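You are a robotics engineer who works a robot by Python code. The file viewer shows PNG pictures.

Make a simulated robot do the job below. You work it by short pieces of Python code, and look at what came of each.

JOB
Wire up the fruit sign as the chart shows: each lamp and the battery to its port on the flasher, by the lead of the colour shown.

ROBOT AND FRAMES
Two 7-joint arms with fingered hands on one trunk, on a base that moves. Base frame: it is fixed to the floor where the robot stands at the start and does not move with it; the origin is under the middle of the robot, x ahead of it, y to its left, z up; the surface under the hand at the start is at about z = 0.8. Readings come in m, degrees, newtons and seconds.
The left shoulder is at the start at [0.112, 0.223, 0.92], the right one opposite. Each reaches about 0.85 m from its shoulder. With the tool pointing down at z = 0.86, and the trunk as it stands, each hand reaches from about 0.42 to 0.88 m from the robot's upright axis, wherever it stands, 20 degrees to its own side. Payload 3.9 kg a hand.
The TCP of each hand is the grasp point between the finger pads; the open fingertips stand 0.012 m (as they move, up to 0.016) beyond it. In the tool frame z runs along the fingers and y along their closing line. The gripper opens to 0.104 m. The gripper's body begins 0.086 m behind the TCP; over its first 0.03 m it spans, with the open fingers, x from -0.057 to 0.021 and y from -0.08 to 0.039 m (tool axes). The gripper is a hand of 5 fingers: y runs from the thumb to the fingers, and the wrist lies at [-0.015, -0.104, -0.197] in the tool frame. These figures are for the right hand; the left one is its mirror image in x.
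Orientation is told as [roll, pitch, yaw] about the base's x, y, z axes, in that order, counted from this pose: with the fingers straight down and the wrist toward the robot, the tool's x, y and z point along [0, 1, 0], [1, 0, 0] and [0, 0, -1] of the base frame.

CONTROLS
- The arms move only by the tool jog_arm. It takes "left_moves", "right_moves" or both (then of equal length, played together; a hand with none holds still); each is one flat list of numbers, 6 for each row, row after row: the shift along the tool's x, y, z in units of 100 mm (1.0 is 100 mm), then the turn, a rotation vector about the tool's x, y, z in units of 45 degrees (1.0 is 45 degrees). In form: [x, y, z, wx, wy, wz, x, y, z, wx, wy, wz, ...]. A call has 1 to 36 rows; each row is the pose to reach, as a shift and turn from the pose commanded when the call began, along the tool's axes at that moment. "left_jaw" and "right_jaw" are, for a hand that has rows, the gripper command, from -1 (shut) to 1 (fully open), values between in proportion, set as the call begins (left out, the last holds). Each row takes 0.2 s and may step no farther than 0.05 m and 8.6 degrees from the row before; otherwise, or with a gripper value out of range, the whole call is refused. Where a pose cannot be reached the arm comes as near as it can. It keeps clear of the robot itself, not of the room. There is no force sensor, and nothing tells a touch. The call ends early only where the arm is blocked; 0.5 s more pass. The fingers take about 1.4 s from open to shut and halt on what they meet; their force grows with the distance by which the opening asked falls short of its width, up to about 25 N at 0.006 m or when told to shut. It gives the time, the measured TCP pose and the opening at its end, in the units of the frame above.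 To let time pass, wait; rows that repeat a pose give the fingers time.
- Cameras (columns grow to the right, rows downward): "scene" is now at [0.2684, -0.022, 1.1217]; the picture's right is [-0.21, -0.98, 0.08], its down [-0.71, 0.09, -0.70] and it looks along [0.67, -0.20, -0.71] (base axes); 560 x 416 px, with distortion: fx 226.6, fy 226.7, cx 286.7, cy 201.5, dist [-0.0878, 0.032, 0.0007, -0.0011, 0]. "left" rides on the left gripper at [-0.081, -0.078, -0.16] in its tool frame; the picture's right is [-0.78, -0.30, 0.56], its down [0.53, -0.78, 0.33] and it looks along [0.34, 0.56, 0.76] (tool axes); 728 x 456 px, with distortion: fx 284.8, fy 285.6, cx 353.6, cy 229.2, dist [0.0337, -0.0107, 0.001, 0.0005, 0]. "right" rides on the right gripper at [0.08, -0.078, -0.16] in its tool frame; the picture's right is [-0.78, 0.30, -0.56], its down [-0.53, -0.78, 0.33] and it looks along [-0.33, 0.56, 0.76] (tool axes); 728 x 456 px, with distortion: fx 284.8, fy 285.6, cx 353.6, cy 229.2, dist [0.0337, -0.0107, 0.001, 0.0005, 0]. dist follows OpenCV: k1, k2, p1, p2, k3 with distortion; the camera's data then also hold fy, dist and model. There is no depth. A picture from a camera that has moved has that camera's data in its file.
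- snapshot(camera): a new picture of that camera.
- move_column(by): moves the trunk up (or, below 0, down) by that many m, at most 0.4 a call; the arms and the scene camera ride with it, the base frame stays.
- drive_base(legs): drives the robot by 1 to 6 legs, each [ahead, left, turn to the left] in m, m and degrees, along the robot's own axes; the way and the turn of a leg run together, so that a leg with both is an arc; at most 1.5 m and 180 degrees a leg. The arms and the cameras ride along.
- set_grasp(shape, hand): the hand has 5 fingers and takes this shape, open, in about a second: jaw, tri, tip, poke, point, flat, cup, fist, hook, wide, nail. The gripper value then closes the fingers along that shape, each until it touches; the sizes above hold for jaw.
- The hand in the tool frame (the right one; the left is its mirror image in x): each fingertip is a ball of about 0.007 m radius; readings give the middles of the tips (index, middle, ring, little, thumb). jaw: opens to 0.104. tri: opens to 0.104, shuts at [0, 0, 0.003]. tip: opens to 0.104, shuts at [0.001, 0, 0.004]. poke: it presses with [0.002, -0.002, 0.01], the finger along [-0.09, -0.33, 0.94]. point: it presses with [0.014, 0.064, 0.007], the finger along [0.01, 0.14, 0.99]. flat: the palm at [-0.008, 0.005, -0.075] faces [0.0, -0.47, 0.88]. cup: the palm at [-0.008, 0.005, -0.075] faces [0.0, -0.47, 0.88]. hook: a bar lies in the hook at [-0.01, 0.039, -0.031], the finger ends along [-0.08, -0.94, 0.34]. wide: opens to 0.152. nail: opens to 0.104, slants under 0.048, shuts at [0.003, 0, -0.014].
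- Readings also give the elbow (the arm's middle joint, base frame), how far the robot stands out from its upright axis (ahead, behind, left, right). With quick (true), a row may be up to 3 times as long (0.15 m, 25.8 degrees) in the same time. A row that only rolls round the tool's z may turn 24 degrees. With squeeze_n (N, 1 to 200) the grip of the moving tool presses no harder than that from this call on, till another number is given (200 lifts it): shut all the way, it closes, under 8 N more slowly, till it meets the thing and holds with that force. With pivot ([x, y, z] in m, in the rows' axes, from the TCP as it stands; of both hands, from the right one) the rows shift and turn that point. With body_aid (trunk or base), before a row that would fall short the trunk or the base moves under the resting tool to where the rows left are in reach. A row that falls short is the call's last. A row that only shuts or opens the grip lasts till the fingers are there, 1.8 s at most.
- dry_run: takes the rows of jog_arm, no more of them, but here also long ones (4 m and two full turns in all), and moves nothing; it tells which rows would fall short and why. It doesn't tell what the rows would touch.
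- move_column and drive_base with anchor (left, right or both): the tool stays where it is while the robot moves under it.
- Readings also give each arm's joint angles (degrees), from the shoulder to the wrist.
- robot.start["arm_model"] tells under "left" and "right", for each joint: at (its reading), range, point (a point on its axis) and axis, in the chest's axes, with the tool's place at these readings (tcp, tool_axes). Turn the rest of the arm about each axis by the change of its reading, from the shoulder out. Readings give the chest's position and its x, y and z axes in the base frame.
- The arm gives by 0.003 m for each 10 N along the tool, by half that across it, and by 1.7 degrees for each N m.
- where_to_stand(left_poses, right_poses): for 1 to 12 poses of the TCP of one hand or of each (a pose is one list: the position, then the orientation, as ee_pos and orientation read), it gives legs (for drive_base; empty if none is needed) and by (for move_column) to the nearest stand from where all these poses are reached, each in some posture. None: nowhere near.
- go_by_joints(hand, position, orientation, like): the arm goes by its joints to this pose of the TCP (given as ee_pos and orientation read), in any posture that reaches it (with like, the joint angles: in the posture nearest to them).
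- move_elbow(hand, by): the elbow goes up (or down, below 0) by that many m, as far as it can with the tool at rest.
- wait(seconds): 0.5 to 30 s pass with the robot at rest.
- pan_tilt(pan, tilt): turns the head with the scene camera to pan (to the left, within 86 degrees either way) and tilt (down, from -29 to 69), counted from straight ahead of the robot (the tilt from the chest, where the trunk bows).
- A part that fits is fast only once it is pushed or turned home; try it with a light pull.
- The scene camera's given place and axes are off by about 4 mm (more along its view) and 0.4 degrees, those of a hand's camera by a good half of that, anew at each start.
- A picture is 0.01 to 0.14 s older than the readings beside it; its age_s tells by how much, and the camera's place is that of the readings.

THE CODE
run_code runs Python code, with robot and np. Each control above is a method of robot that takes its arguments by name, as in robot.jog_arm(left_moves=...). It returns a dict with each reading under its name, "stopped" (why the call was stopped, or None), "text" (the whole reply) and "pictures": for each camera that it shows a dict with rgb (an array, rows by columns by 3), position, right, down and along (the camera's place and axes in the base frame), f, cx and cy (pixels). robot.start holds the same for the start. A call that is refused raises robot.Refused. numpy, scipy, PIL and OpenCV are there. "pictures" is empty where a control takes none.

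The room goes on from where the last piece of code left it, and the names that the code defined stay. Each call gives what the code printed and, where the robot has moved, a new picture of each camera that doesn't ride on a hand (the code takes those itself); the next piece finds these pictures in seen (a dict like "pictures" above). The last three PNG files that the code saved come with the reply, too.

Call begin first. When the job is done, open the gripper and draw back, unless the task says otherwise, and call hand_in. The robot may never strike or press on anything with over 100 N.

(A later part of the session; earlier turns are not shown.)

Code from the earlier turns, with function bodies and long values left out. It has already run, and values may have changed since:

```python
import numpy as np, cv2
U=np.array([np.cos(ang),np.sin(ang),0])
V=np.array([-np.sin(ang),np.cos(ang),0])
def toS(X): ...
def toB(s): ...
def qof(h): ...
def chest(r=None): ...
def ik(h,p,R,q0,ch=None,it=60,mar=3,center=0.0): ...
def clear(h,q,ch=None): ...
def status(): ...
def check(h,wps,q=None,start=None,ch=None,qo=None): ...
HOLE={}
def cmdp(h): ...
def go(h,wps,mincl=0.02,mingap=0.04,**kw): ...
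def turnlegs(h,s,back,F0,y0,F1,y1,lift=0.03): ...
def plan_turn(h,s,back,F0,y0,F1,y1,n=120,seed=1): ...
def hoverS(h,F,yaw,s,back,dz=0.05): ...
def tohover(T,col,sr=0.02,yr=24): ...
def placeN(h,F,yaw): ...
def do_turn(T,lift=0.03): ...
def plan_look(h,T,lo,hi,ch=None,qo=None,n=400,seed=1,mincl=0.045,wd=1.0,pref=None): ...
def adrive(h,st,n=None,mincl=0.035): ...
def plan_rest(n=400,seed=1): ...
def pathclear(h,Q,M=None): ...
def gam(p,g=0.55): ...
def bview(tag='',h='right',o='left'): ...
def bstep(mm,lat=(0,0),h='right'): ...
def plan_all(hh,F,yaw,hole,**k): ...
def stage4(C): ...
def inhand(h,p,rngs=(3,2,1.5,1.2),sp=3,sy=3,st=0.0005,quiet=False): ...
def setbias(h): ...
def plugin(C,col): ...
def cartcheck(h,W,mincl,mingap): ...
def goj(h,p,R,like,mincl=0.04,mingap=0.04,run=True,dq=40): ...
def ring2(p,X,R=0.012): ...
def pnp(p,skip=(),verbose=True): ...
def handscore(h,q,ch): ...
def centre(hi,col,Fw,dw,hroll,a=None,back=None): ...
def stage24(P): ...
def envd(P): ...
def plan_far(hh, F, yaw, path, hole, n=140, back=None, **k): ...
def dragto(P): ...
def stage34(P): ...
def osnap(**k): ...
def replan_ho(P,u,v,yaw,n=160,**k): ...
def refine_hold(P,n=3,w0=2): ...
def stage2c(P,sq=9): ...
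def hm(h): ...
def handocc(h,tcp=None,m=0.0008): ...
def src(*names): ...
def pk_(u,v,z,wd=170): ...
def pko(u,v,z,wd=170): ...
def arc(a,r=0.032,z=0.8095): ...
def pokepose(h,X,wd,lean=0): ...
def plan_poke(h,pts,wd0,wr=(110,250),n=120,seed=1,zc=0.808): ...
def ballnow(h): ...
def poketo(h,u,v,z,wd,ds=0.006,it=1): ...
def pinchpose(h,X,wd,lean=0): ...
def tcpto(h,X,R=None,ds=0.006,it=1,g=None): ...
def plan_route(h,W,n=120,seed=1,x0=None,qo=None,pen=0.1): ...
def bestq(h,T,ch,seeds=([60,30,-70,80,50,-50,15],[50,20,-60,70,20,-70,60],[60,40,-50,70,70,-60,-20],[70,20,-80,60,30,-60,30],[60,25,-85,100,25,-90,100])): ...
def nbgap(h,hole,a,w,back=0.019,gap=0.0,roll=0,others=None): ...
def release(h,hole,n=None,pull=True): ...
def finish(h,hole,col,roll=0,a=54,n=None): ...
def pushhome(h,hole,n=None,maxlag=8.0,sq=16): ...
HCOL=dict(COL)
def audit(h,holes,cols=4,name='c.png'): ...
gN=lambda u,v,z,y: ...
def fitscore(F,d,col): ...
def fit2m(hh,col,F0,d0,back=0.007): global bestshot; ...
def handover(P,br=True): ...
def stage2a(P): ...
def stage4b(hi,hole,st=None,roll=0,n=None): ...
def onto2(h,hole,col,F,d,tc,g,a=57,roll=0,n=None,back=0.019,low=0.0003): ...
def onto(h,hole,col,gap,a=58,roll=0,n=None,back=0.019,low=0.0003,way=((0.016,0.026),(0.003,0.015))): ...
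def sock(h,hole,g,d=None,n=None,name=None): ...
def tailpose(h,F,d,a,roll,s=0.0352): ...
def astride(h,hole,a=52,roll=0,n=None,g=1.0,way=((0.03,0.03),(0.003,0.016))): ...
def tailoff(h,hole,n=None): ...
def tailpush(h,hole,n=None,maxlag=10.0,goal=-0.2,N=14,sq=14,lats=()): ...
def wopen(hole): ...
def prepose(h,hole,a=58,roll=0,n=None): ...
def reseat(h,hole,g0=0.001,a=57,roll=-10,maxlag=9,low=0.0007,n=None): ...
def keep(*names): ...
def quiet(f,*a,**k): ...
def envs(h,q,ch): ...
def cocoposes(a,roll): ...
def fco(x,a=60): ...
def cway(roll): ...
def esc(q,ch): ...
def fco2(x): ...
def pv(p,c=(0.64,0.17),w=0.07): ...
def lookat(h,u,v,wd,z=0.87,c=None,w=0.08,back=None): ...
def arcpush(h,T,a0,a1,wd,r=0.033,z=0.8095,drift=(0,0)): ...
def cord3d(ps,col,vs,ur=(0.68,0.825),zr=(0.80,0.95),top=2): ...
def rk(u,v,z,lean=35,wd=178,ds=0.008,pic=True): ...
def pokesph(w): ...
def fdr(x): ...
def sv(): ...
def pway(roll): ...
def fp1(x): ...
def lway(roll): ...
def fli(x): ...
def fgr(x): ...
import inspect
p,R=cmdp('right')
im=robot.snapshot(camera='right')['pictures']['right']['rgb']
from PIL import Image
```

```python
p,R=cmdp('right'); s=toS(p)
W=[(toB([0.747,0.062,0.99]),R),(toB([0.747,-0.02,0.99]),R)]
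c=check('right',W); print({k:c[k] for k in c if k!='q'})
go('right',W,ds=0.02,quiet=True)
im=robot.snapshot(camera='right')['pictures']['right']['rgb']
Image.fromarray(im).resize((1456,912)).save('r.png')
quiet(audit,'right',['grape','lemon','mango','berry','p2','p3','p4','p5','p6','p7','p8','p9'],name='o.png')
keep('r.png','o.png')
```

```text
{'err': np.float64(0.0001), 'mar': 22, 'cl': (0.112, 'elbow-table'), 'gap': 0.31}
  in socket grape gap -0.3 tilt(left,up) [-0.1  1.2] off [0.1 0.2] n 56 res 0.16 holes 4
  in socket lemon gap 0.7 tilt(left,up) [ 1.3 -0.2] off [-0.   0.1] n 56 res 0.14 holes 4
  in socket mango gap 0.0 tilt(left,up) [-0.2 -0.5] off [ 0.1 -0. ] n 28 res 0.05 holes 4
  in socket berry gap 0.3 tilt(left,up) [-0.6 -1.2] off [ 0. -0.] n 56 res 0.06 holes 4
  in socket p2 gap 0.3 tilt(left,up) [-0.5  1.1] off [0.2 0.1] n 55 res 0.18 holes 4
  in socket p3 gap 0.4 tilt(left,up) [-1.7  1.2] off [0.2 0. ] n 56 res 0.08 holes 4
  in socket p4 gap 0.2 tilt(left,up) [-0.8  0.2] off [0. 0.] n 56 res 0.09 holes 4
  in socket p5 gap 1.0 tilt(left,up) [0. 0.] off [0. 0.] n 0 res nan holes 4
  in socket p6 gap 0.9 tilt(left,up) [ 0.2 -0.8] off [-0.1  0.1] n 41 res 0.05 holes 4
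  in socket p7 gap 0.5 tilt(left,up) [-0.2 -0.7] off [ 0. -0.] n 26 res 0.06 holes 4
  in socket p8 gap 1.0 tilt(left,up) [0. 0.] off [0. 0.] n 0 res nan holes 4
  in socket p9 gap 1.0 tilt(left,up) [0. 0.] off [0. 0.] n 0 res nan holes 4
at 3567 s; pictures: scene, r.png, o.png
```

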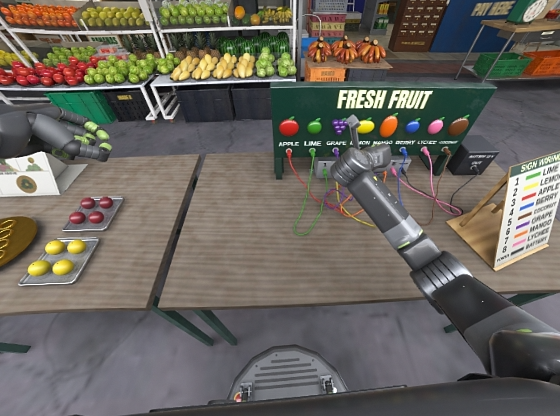

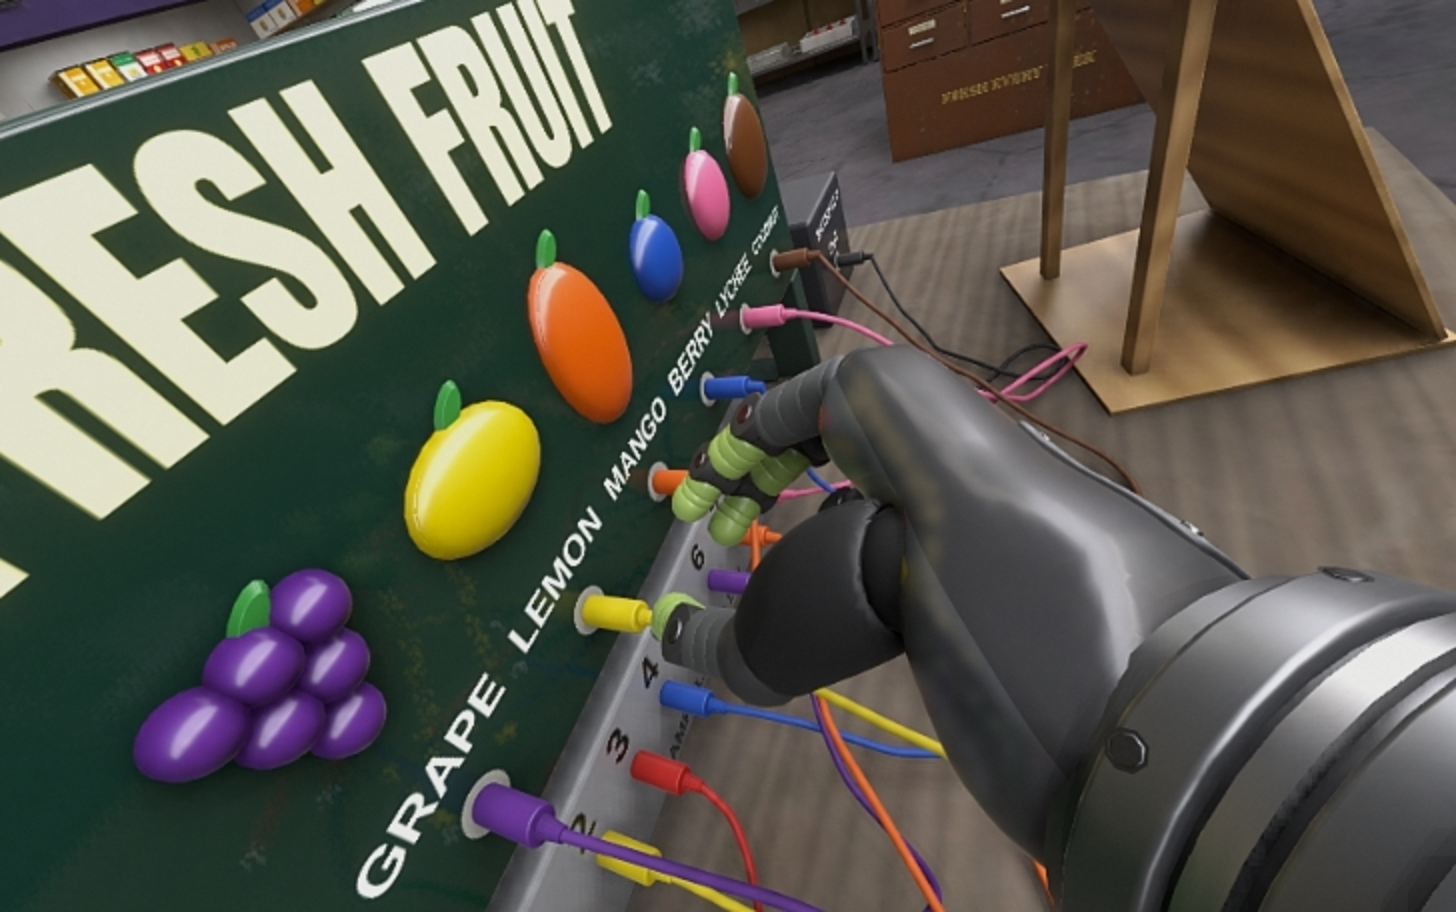

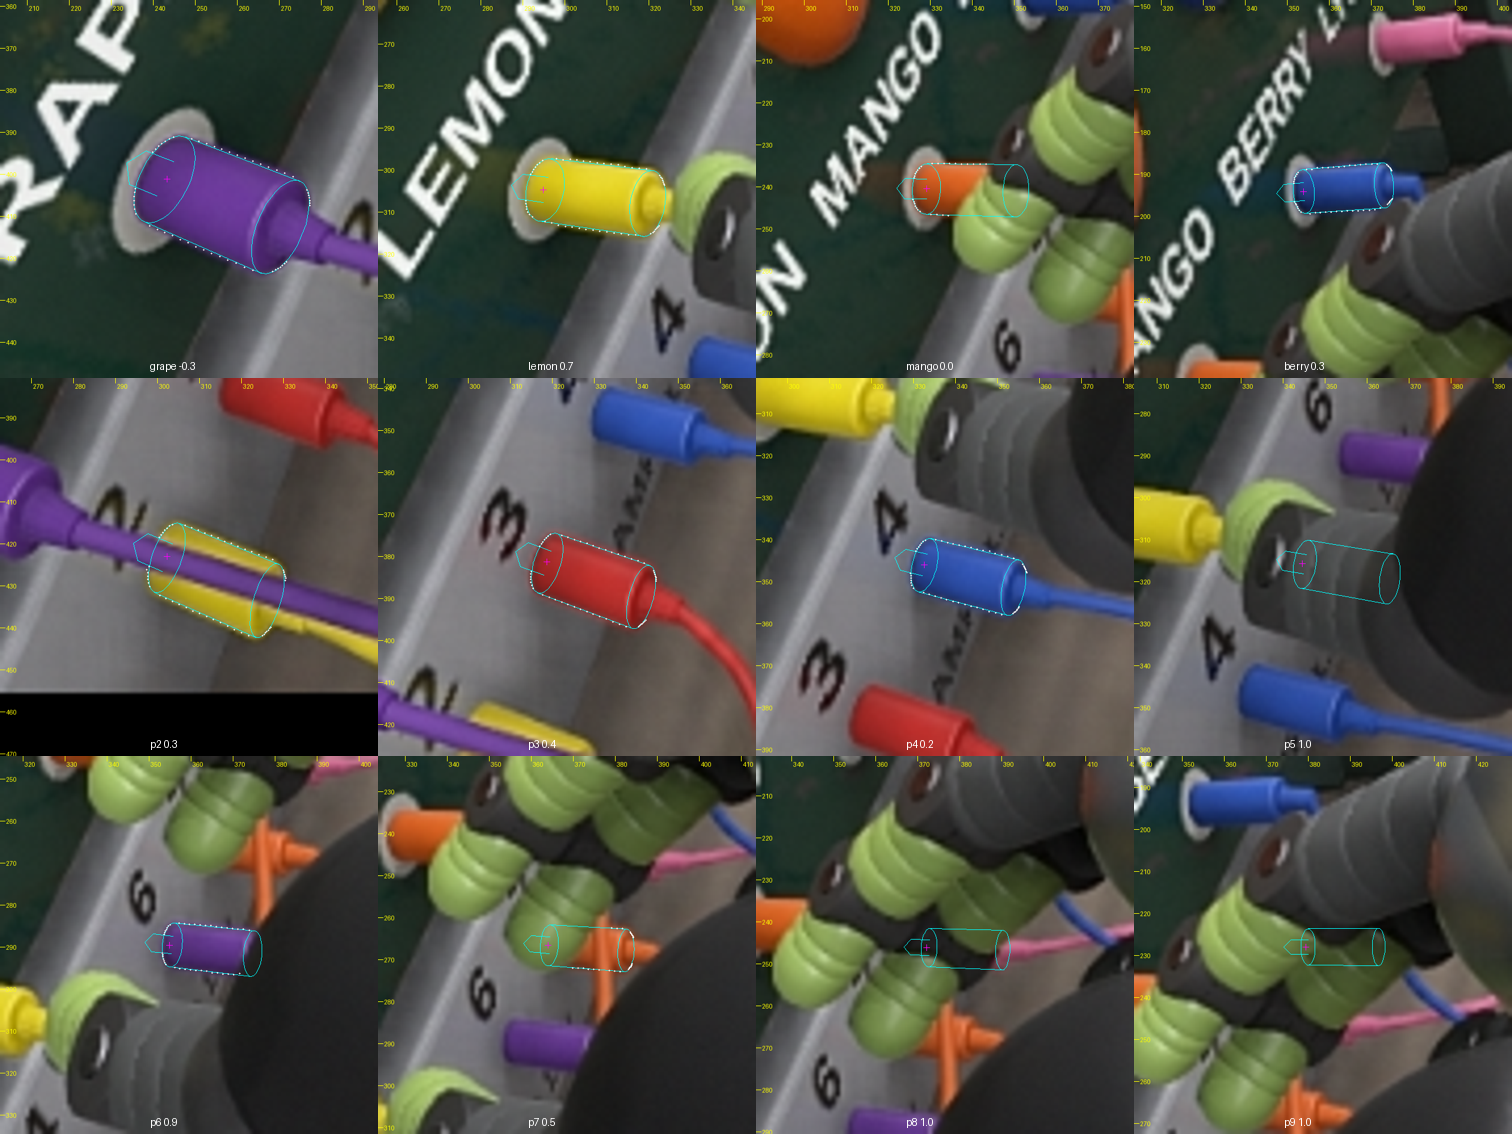

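```python
r=quiet(reseat,'right','lemon',g0=0.0007,a=59,roll=-6,low=0.0011)
print(r)
status()
im=robot.snapshot(camera='right')['pictures']['right']['rgb']
Image.fromarray(im).resize((1456,912)).save('r.png')
quiet(audit,'right',['grape','lemon','mango','berry','p2','p3','p4','p5'],name='o.png')
keep('r.png','o.png')
```

```text
in socket lemon gap 0.8 tilt(left,up) [ 1.1 -0.8] off [-0.   0.1] n 49 res 0.16 holes 4
  closed idx [10.7  7.9  4.1] mid [-9.4  7.7  4.8] th [ -0.3 -14.3   2.6] t 3575.6
  in socket lemon gap 0.4 tilt(left,up) [-1.7 -1.1] off [ 0.1 -0.1] n 35 res 0.07 holes 3
   +1.5 gap 0.5 tip [-0.2 -0.4] dir [-2.3 -1.7] lag [ 0.5 -0.3 -0.5] slip [-0.4  0.  -0. ] [-0.7  0.5] ho
   +1.5 gap 1.1 tip [0.4 0.5] dir [-1.  -1.5] lag [-0.2  0.4  0.2] slip [-1.8  0.5 -0.3] [-0.5 -0.7] hole
   +1.5 gap 0.8 tip [ 0.1 -0.1] dir [-1.4 -3.1] lag [-1.3  0.6  0.4] slip [-1.9  0.7 -0.3] [-2.  -0.5] ho
   +1.5 gap 0.7 tip [ 0.2 -0.1] dir [-1.5 -2.8] lag [-2.5  0.8  0.6] slip [-2.1  0.7 -0.3] [-1.8 -0.6] ho
   +1.5 gap 0.7 tip [ 0.  -0.1] dir [-1.6 -3. ] lag [-3.8  0.8  1.1] slip [-2.3  0.7 -0.3] [-2.  -0.4] ho
   +1.5 gap 0.6 tip [0.3 0.1] dir [-0.7 -2.2] lag [-5.3  0.7  1.3] slip [-2.2  0.6 -0.3] [-1.1 -1.2] hole
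  home
  in socket lemon gap 0.4 tilt(left,up) [-0.6 -1.6] off [0.  0.1] n 56 res 0.1 holes 4
0.4186385102399125
base [0.093 0.245 2.5  ] chest z 1.202 gap 0.388
  left [0.4951 0.5354 1.1921] [ 50.  72. -12. 132.  73. -83.  92.] (0.229, 'palm-table') open 0.0275
  right [ 0.7453 -0.0199  0.9793] [ 39.  20. -33.  89. -29. -87. 132.] (0.108, 'elbow-table') open 0.0243
  in socket grape gap -0.1 tilt(left,up) [-0.4 -0. ] off [0.  0.2] n 56 res 0.16 holes 4
  in socket lemon gap 0.4 tilt(left,up) [-0.6 -1.7] off [0.  0.1] n 56 res 0.12 holes 4
  in socket mango gap -3.5 tilt(left,up) [2.2 3.1] off [ 0.1 -0. ] n 47 res 0.17 holes 4
  in socket berry gap 0.1 tilt(left,up) [-0.1  0.2] off [-0.   0.1] n 55 res 0.06 holes 4
  in socket p2 gap 0.4 tilt(left,up) [-0.4  0.4] off [0.  0.1] n 54 res 0.17 holes 4
  in socket p3 gap 0.4 tilt(left,up) [-1.6  1. ] off [0.1 0. ] n 56 res 0.08 holes 4
  in socket p4 gap 0.1 tilt(left,up) [-0.8  1.1] off [-0.  0.] n 47 res 0.05 holes 4
  in socket p5 gap 1.0 tilt(left,up) [0. 0.] off [0. 0.] n 0 res nan holes 4
at 3587 s; pictures: scene, r.png, o.png
```

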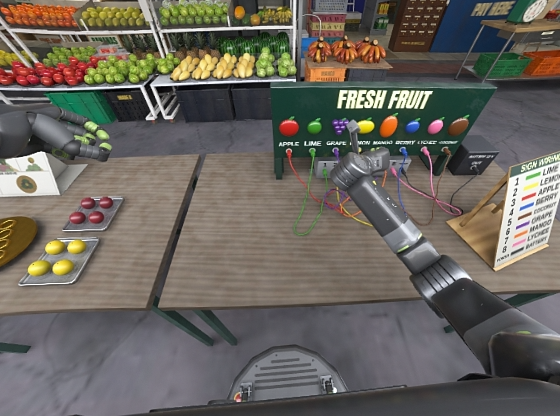

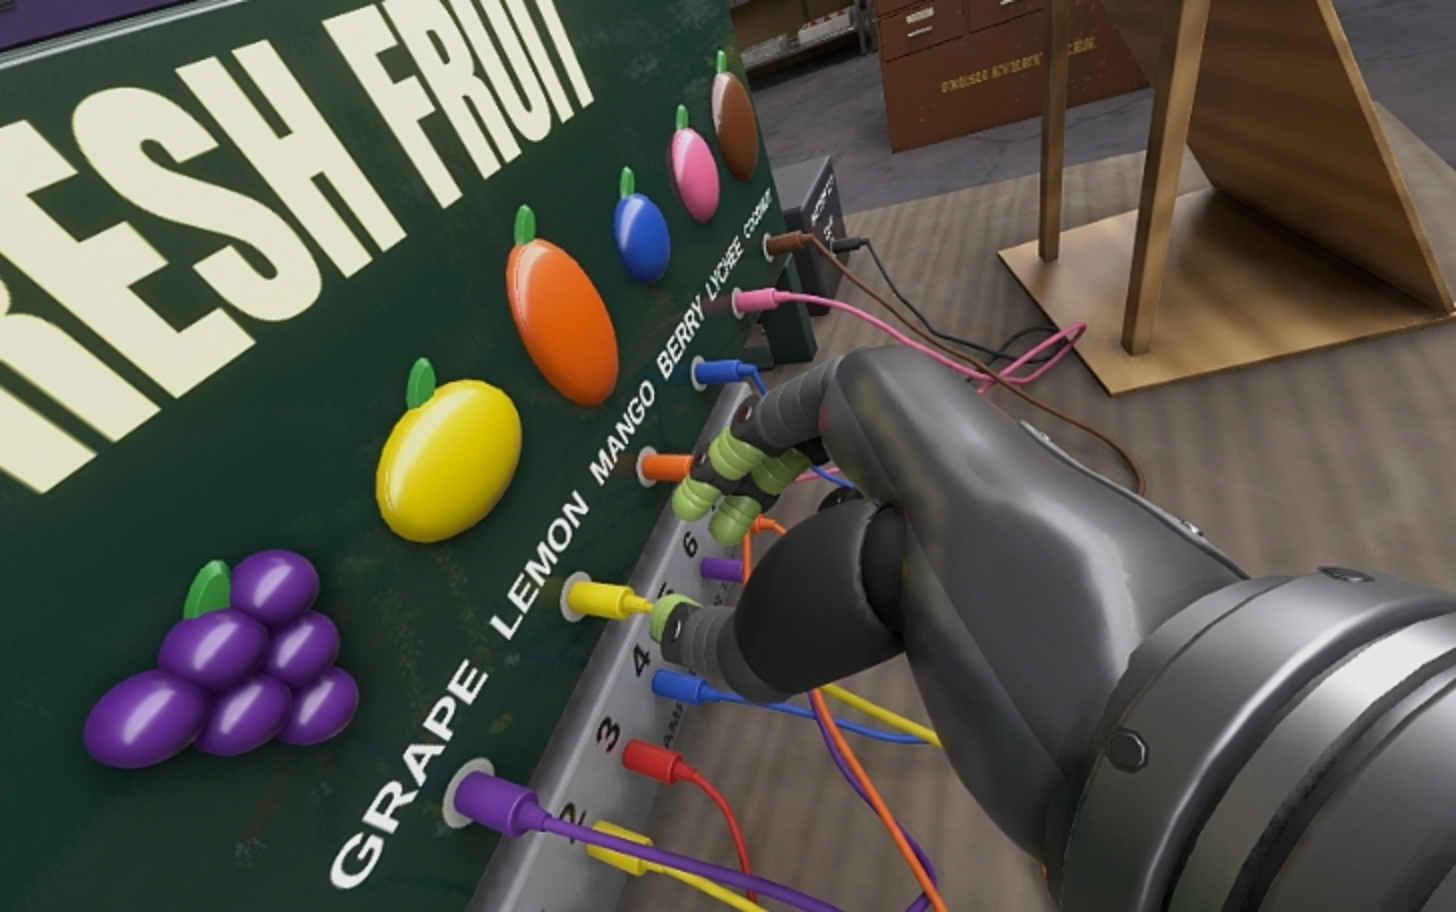

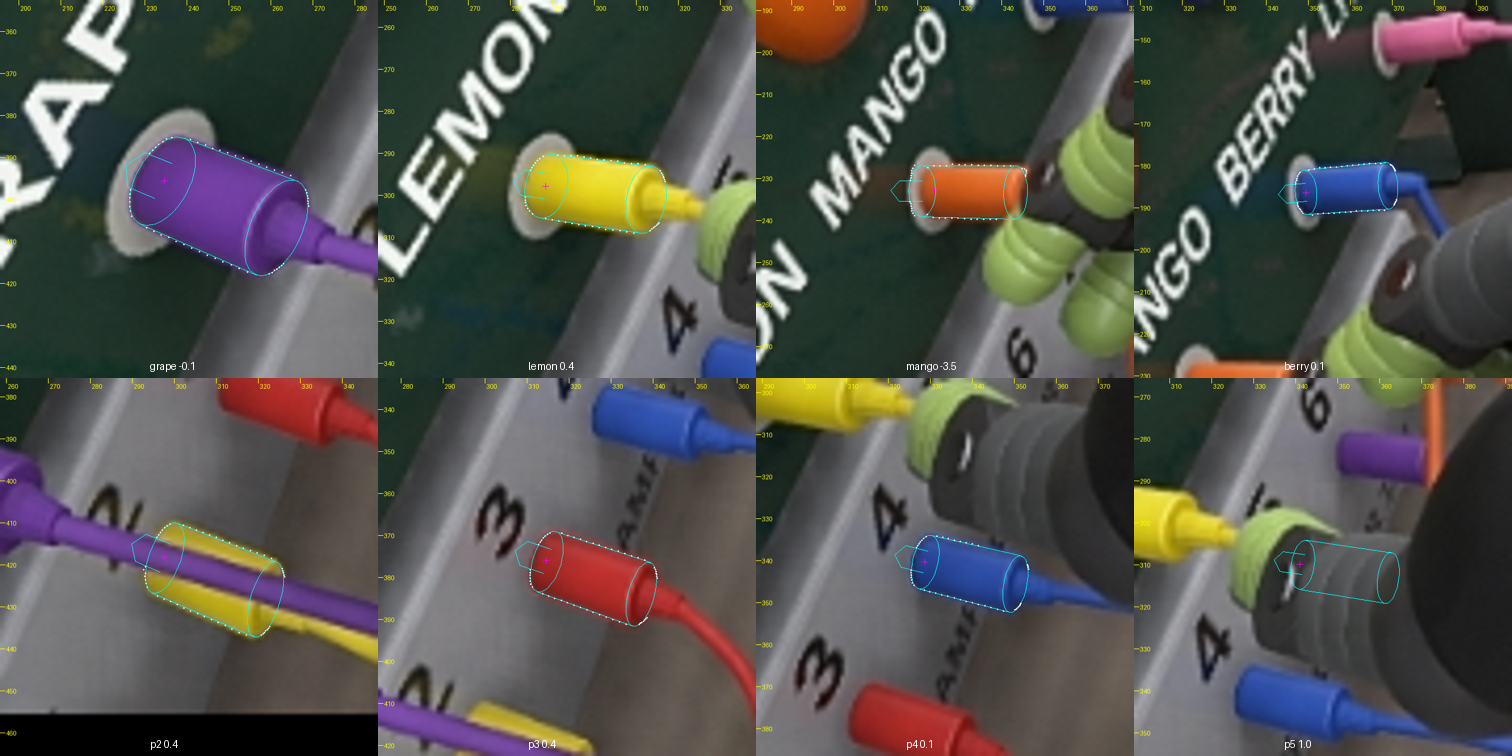

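```python
p,R=cmdp('right'); s=toS(p)
W=[(toB([0.75,-0.02,0.995]),R),(toB([0.752,-0.10,0.995]),R)]
c=check('right',W); print({k:c[k] for k in c if k!='q'})
go('right',W,ds=0.02,quiet=True)
quiet(audit,'right',['lemon','mango','berry','lychee','p4','p5','p6','p7'],name='a.png')
W=[(toB([0.756,-0.145,0.995]),R)]
c=check('right',W); print({k:c[k] for k in c if k!='q'})
go('right',W,ds=0.02,quiet=True)
im=robot.snapshot(camera='right')['pictures']['right']['rgb']
Image.fromarray(im).resize((1456,912)).save('r.png')
quiet(audit,'right',['mango','berry','lychee','coconut','p5','p6','p7','batt'],name='o.png')
keep('a.png','r.png','o.png')
```

```text
{'err': np.float64(0.0), 'mar': 27, 'cl': (0.114, 'elbow-table'), 'gap': 0.385}
  in socket lemon gap 0.4 tilt(left,up) [-0.4 -1.9] off [0.  0.2] n 56 res 0.11 holes 4
  in socket mango gap -4.3 tilt(left,up) [-0.8  2.9] off [0.1 0.1] n 47 res 0.19 holes 4
  in socket berry gap -3.6 tilt(left,up) [0.9 0.5] off [-0.  0.] n 23 res 0.17 holes 4
  in socket lychee gap -3.0 tilt(left,up) [ 0.8 -1. ] off [ 0.1 -0.1] n 46 res 0.17 holes 4
  in socket p4 gap 0.3 tilt(left,up) [-0.7 -0.3] off [0.1 0.1] n 48 res 0.14 holes 4
  in socket p5 gap 0.0 tilt(left,up) [-0.1  0.5] off [0.1 0. ] n 56 res 0.05 holes 4
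  in socket p6 gap 0.8 tilt(left,up) [-0.6 -2. ] off [ 0. -0.] n 55 res 0.09 holes 4
  in socket p7 gap 1.0 tilt(left,up) [0. 0.] off [0. 0.] n 0 res nan holes 4
{'err': np.float64(0.0), 'mar': 37, 'cl': (0.112, 'palm-sign'), 'gap': 0.465}
  in socket mango gap -0.3 tilt(left,up) [-1.5  1.9] off [0.4 0.1] n 56 res 0.17 holes 1
  in socket berry gap -0.1 tilt(left,up) [0.3 0.9] off [0.1 0.1] n 56 res 0.12 holes 1
  in socket lychee gap -2.9 tilt(left,up) [ 1.7 -2. ] off [0. 0.] n 28 res 0.15 holes 1
  in socket coconut gap 0.4 tilt(left,up) [ 0.7 -2.7] off [-0.1  0.3] n 55 res 0.09 holes 1
  in socket p5 gap 0.0 tilt(left,up) [-0.5 -0.2] off [ 0.4 -0. ] n 31 res 0.06 holes 1
  in socket p6 gap 0.7 tilt(left,up) [-0.5  1.1] off [0.3 0. ] n 53 res 0.11 holes 1
  in socket p7 gap 0.4 tilt(left,up) [-0.8 -0.1] off [0.2 0. ] n 56 res 0.12 holes 1
  in socket batt gap 0.8 tilt(left,up) [1.8 1.6] off [-0.1  0.1] n 53 res 0.14 holes 1
at 3590 s; pictures: scene, a.png, r.png, o.png
```

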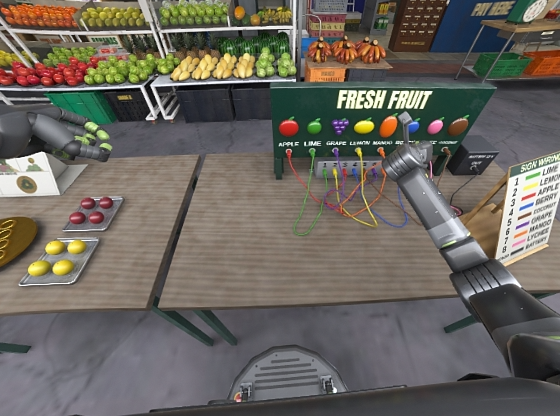

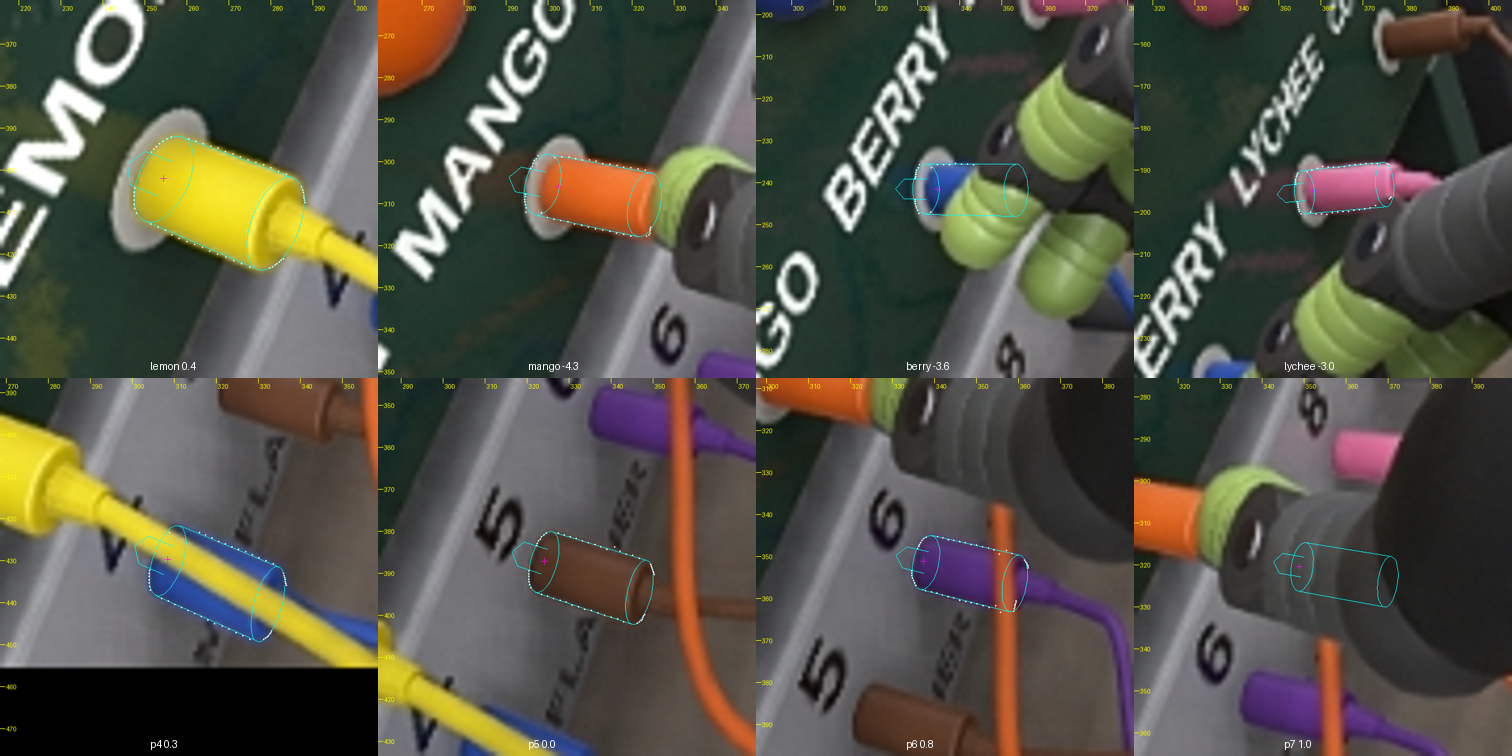

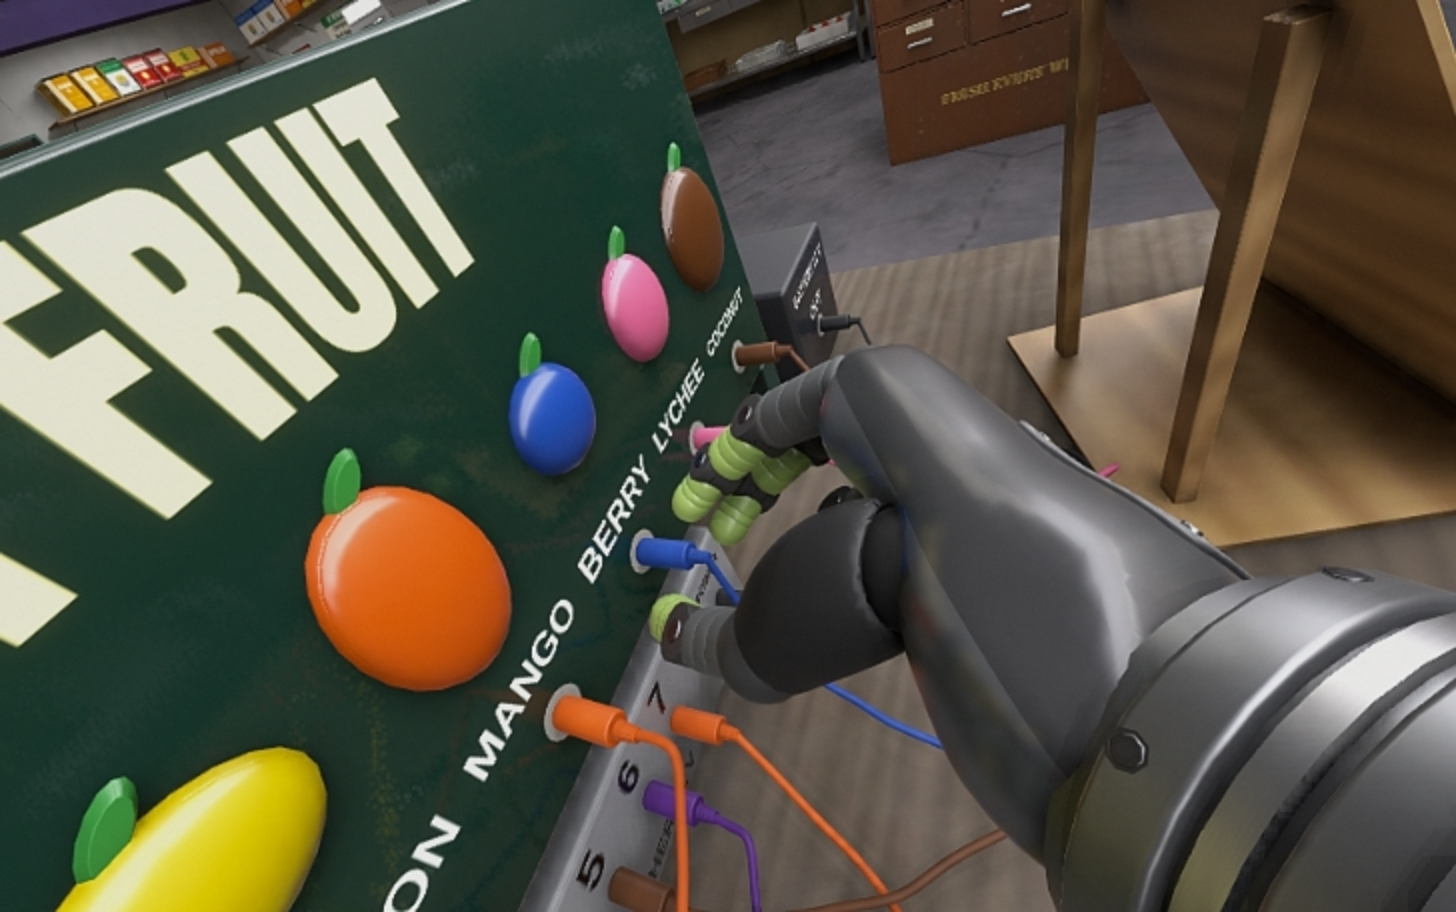

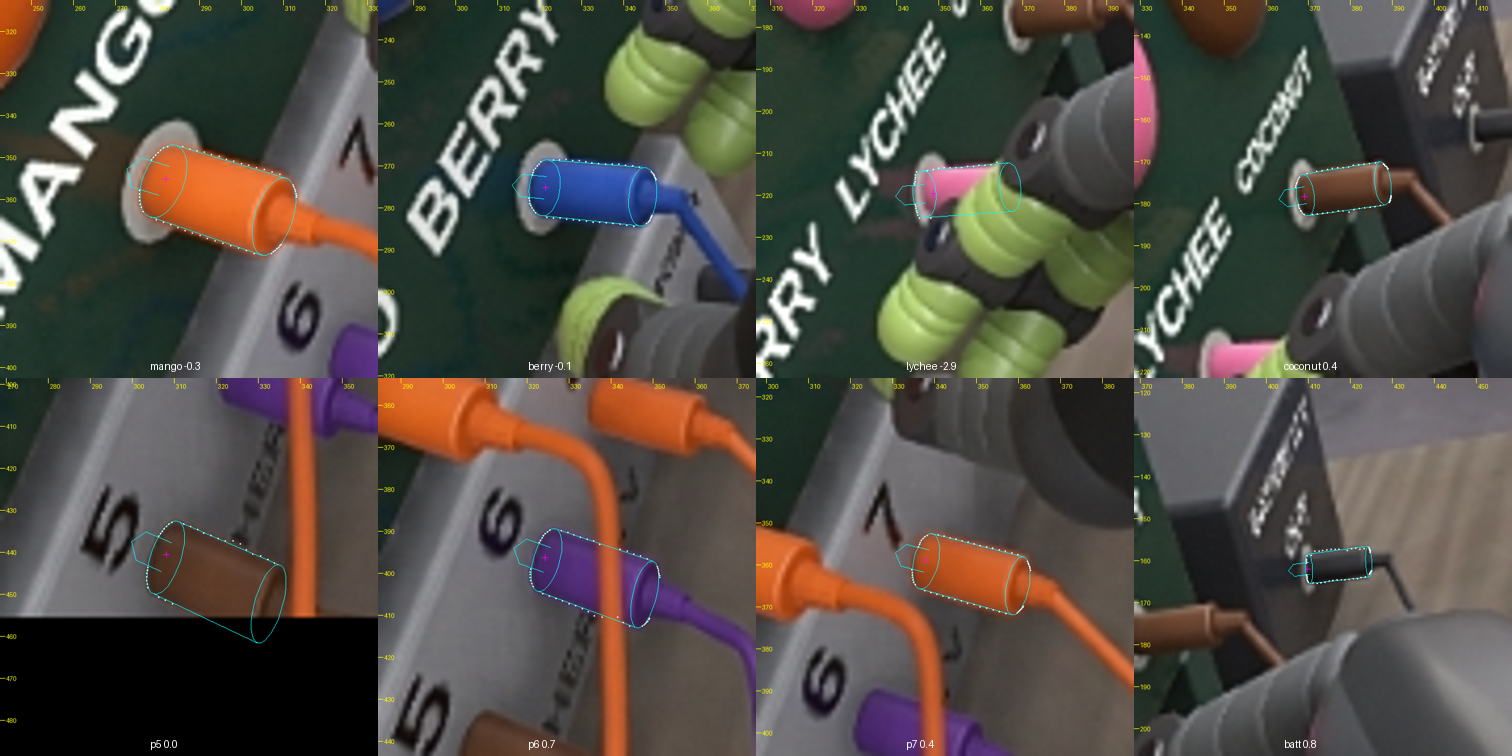

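```python
p,R=cmdp('right'); s=toS(p)
for v,u in ((-0.19,0.76),(-0.22,0.77),(-0.26,0.78),(-0.30,0.785),(-0.34,0.79)):
    W=[(toB([u,v,0.99]),R)]
    c=check('right',W); print(v,{k:c[k] for k in c if k!='q'}, envs('right',c['q'],chest()) if False else '')
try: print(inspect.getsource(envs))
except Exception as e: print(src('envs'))
```

```text
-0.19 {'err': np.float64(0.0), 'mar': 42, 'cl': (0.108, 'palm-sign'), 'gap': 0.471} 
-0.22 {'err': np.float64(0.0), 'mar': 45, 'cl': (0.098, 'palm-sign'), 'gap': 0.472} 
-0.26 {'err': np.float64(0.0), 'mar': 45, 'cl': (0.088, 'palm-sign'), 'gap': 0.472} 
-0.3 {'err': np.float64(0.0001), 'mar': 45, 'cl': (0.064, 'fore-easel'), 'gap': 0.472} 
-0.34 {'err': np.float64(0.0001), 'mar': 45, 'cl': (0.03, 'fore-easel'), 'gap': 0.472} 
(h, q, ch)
at 3590 s; pictures: none, as the robot has not moved
```

```python
p,R=cmdp('right')
for (v,u),hs,nm in (((-0.19,0.76),['berry','lychee','coconut','batt','p6','p7','p8','p9'],'a.png'),((-0.235,0.772),['berry','lychee','coconut','batt','p7','p8','p9'],'b.png'),((-0.285,0.783),['berry','lychee','coconut','batt','p8','p9'],'o.png')):
    go('right',[(toB([u,v,0.99]),R)],ds=0.02,quiet=True,mincl=0.05)
    print(v); quiet(audit,'right',hs,name=nm)
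keep('a.png','b.png','o.png')
```

```text
-0.19
  in socket berry gap 0.1 tilt(left,up) [-0.6 -0.3] off [0.1 0. ] n 47 res 0.1 holes 4
  in socket lychee gap -3.7 tilt(left,up) [ 1.2 -0.8] off [-0.1  0.1] n 21 res 0.1 holes 4
  in socket coconut gap 0.1 tilt(left,up) [ 1.9 -1.9] off [-0.   0.1] n 52 res 0.11 holes 4
  in socket batt gap 0.6 tilt(left,up) [1.3 2.7] off [-0.1  0.1] n 56 res 0.15 holes 4
  in socket p6 gap 0.6 tilt(left,up) [ 0.3 -0.1] off [ 0.1 -0. ] n 20 res 0.06 holes 4
  in socket p7 gap 0.5 tilt(left,up) [-0.6 -1.2] off [-0.   0.1] n 56 res 0.09 holes 4
  in socket p8 gap 1.0 tilt(left,up) [ 0.8 -2.1] off [-0.2  0.1] n 56 res 0.08 holes 4
  in socket p9 gap 1.0 tilt(left,up) [0. 0.] off [0. 0.] n 0 res nan holes 4
-0.235
  in socket berry gap 0.1 tilt(left,up) [-0.   1.3] off [0.1 0.2] n 56 res 0.17 holes 2
  in socket lychee gap 0.4 tilt(left,up) [1.4 0.6] off [0.1 0.1] n 56 res 0.19 holes 2
  in socket coconut gap -2.9 tilt(left,up) [ 1.1 -1.4] off [-0.1  0.1] n 14 res 0.17 holes 2
  in socket batt gap -10.3 tilt(left,up) [ 2.6 -9.3] off [-0.2  0.4] n 30 res 0.34 holes 2
  in socket p7 gap 1.0 tilt(left,up) [0. 0.] off [0. 0.] n 0 res nan holes 2
  in socket p8 gap 0.9 tilt(left,up) [ 1.6 -0.6] off [-0.   0.1] n 56 res 0.17 holes 2
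  in socket p9 gap -0.0 tilt(left,up) [0.5 0.1] off [-0.1  0.1] n 56 res 0.1 holes 2
-0.285
  in socket berry gap -0.1 tilt(left,up) [-0.2 -0.5] off [0.1 0. ] n 23 res 0.06 holes 1
  in socket lychee gap -4.0 tilt(left,up) [-0.1  1. ] off [-0.  0.] n 41 res 0.17 holes 1
  in socket coconut gap -4.3 tilt(left,up) [ 1.2 -2.1] off [-0.  0.] n 8 res 0.1 holes 1
  in socket batt gap 1.1 tilt(left,up) [-0.3  0.3] off [ 0. -0.] n 7 res 0.06 holes 1
  in socket p8 gap 1.0 tilt(left,up) [0. 0.] off [0. 0.] n 0 res nan holes 1
  in socket p9 gap -0.2 tilt(left,up) [0.7 0.5] off [0.2 0.1] n 53 res 0.12 holes 1
at 3595 s; pictures: scene, a.png, b.png, o.png
```

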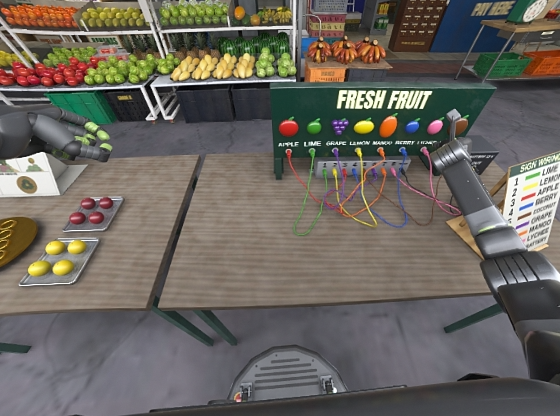

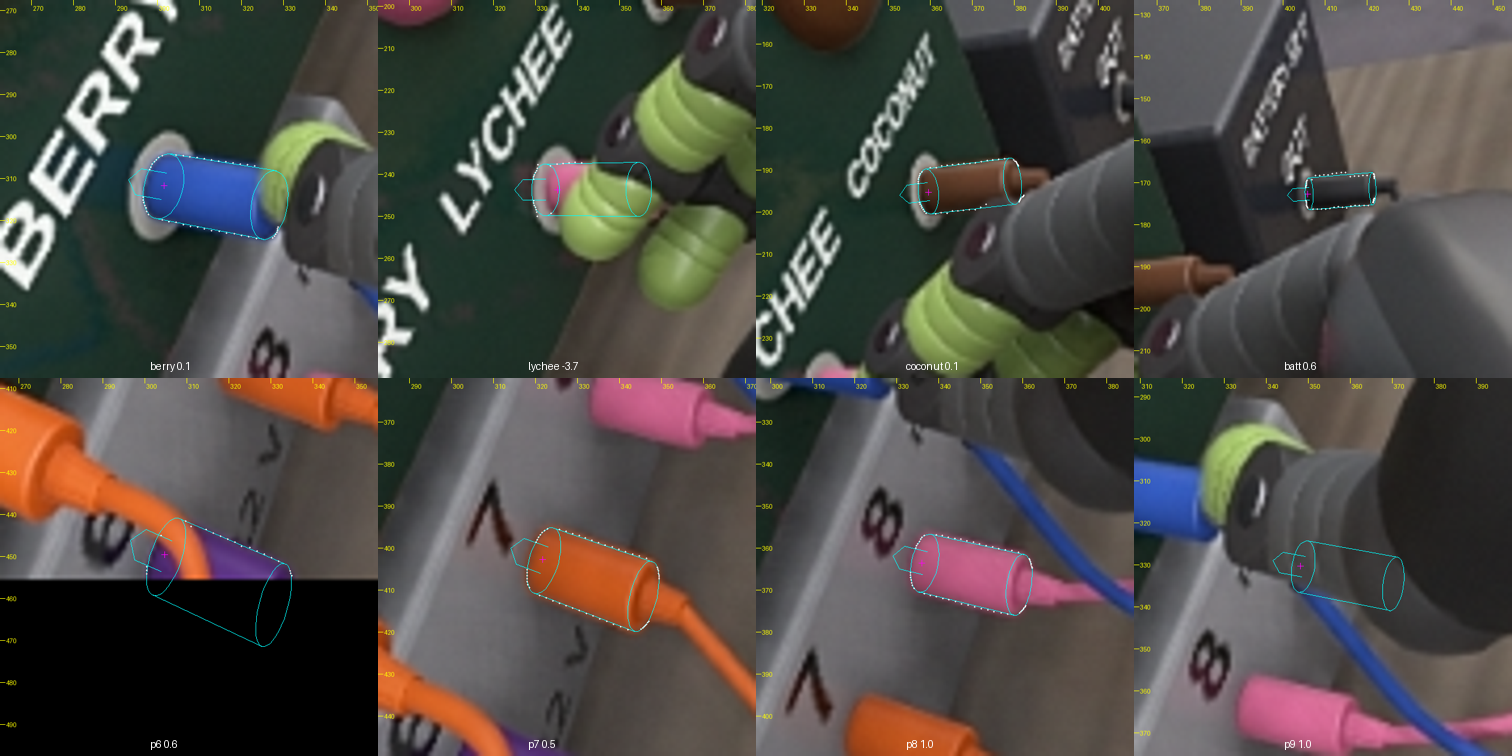

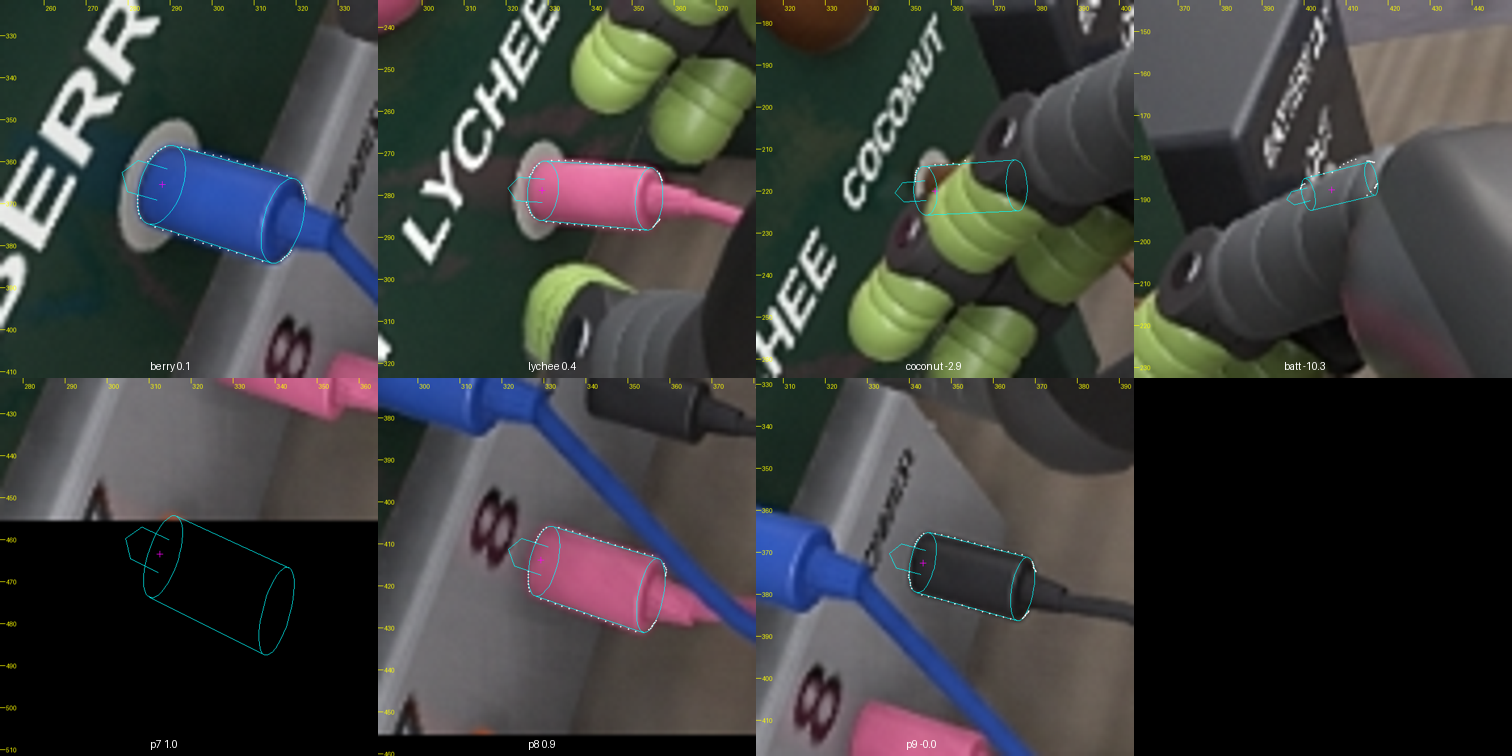

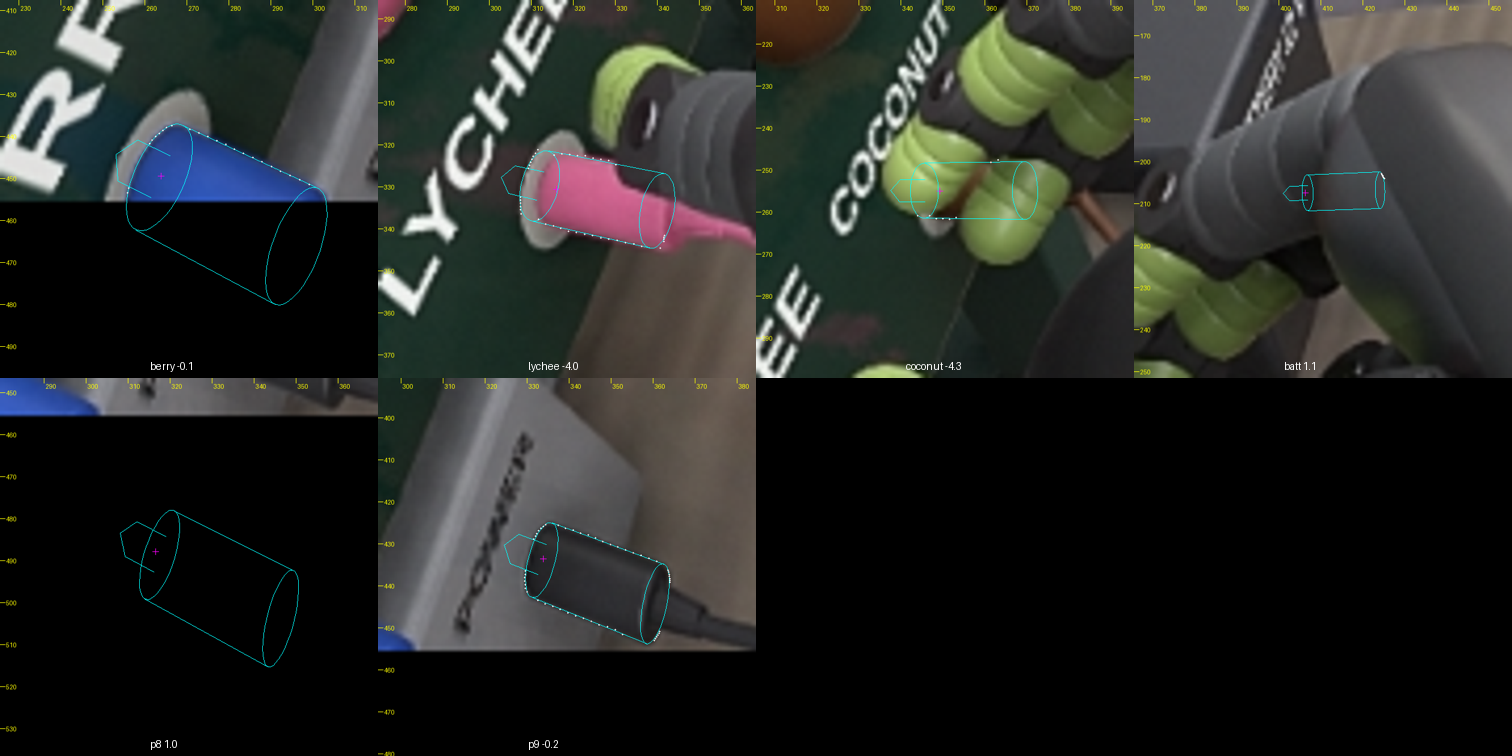

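```python
from scipy.spatial.transform import Rotation as Rot
p,R=cmdp('right')
pic=robot.snapshot(camera='right')['pictures']['right']
cp=np.array(pic['position']); Rc=np.array([pic['right'],pic['down'],pic['along']]).T
B=np.array(HOLE['batt']); print(B, toS(B) if abs(B[1]+0.522)>0.01 else 'sign frame')
Bb=B if abs(B[1]+0.522)>0.01 else toB(B)
res=[]
for dv in (0,0.03):
  for ax in (-20,-15,-10,0,10):
    for ay in (-15,0,10,15,20,25):
        D=Rot.from_rotvec(np.radians(ax)*Rc[:,0]+np.radians(ay)*Rc[:,1]).as_matrix()
        p2=p+V*dv; R2=D@R; c2=p2+D@(cp-p); x=(D@Rc).T@(Bb-c2); px=(353.6+284.8*x[0]/x[2],229.2+285.6*x[1]/x[2])
        if px[1]<160 or px[0]<345:
            c=check('right',[(p2,R2)]); res.append((round(c['cl'][0],3),c['cl'][1],dv,ax,ay,np.round(px),round(float(np.linalg.norm(x)),3),c['mar'],round(float(c['err']),4)))
for r in sorted(res,key=lambda r:-r[0])[:14]: print(r)
```

```text
[ 0.6025 -0.7781  0.845 ] [ 0.8341 -0.5222  0.845 ]
(0.08, 'palm-sign', 0.03, -15, 10, array([383., 150.]), 0.47, 44, 0.0001)
(0.076, 'fore-easel', 0.03, -20, 10, array([385., 134.]), 0.462, 44, 0.0001)
(0.069, 'fore-easel', 0.03, -15, 0, array([415., 149.]), 0.464, 54, 0.0)
(0.067, 'cam-sign', 0.03, -15, 15, array([368., 151.]), 0.471, 40, 0.0001)
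(0.066, 'cam-sign', 0, -20, 15, array([366., 149.]), 0.444, 43, 0.0001)
(0.066, 'cam-sign', 0.03, -20, 15, array([369., 134.]), 0.463, 39, 0.0001)
(0.059, 'fore-easel', 0, -20, 10, array([381., 149.]), 0.442, 47, 0.0001)
(0.058, 'fore-easel', 0.03, -20, 0, array([417., 133.]), 0.457, 55, 0.0001)
(0.052, 'cam-sign', 0.03, -15, 20, array([352., 150.]), 0.472, 36, 0.0001)
(0.051, 'cam-sign', 0, -20, 20, array([351., 149.]), 0.444, 40, 0.0002)
(0.051, 'cam-sign', 0.03, -20, 20, array([354., 134.]), 0.464, 36, 0.0002)
(0.038, 'wrist-easel', 0.03, -15, -15, array([466., 146.]), 0.45, 51, 0.0001)
(0.037, 'cam-sign', 0, 10, 25, array([332., 239.]), 0.473, 39, 0.0001)
(0.037, 'cam-sign', 0.03, 10, 25, array([333., 228.]), 0.497, 35, 0.0001)
at 3595 s; pictures: none, as the robot has not moved
```

```python
import time
t0=time.time()
rng=np.random.default_rng(1)
q0=qof('right'); p,R=cmdp('right')
camT=R.T@(cp-p); RcT=R.T@Rc
out=[]
while time.time()-t0<25:
    s=np.array([rng.uniform(0.72,0.85),rng.uniform(-0.55,-0.33),rng.uniform(0.96,1.08)])
    if s[1]>-0.47 and s[0]>0.785: continue
    D=Rot.from_rotvec(rng.normal(size=3)*np.radians(28)).as_matrix()
    p2=toB(s); R2=D@R; c2=p2+R2@camT; x=(R2@RcT).T@(Bb-c2)
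    if x[2]<0.1: continue
    px=np.array([353.6+284.8*x[0]/x[2],229.2+285.6*x[1]/x[2]]); d=np.linalg.norm(x)
    if not(40<px[0]<690 and 30<px[1]<420): continue
    if not(px[1]<155 or px[0]<300): continue
    if d>0.34: continue
    if toS(c2)[0]>0.83: continue
    sinv=np.linalg.norm(np.cross((Bb-c2)/d,U))
    if sinv<0.8: continue
    q,e=ik('right',p2,R2,q0,mar=6)
    if e>0.002: continue
    cl=clear('right',q)
    if cl[0]<0.055: continue
    out.append((d,cl,s,R2,q,px))
print(len(out))
out.sort(key=lambda o:o[0]-min(o[1][0],0.08))
for o in out[:10]: print(round(o[0],3),o[1],o[2].round(3),o[4].round(0),o[5].round(0),'rot',round(np.degrees(Rot.from_matrix(o[3]@R.T).magnitude())))
```

```text
0
at 3595 s; pictures: none, as the robot has not moved
```

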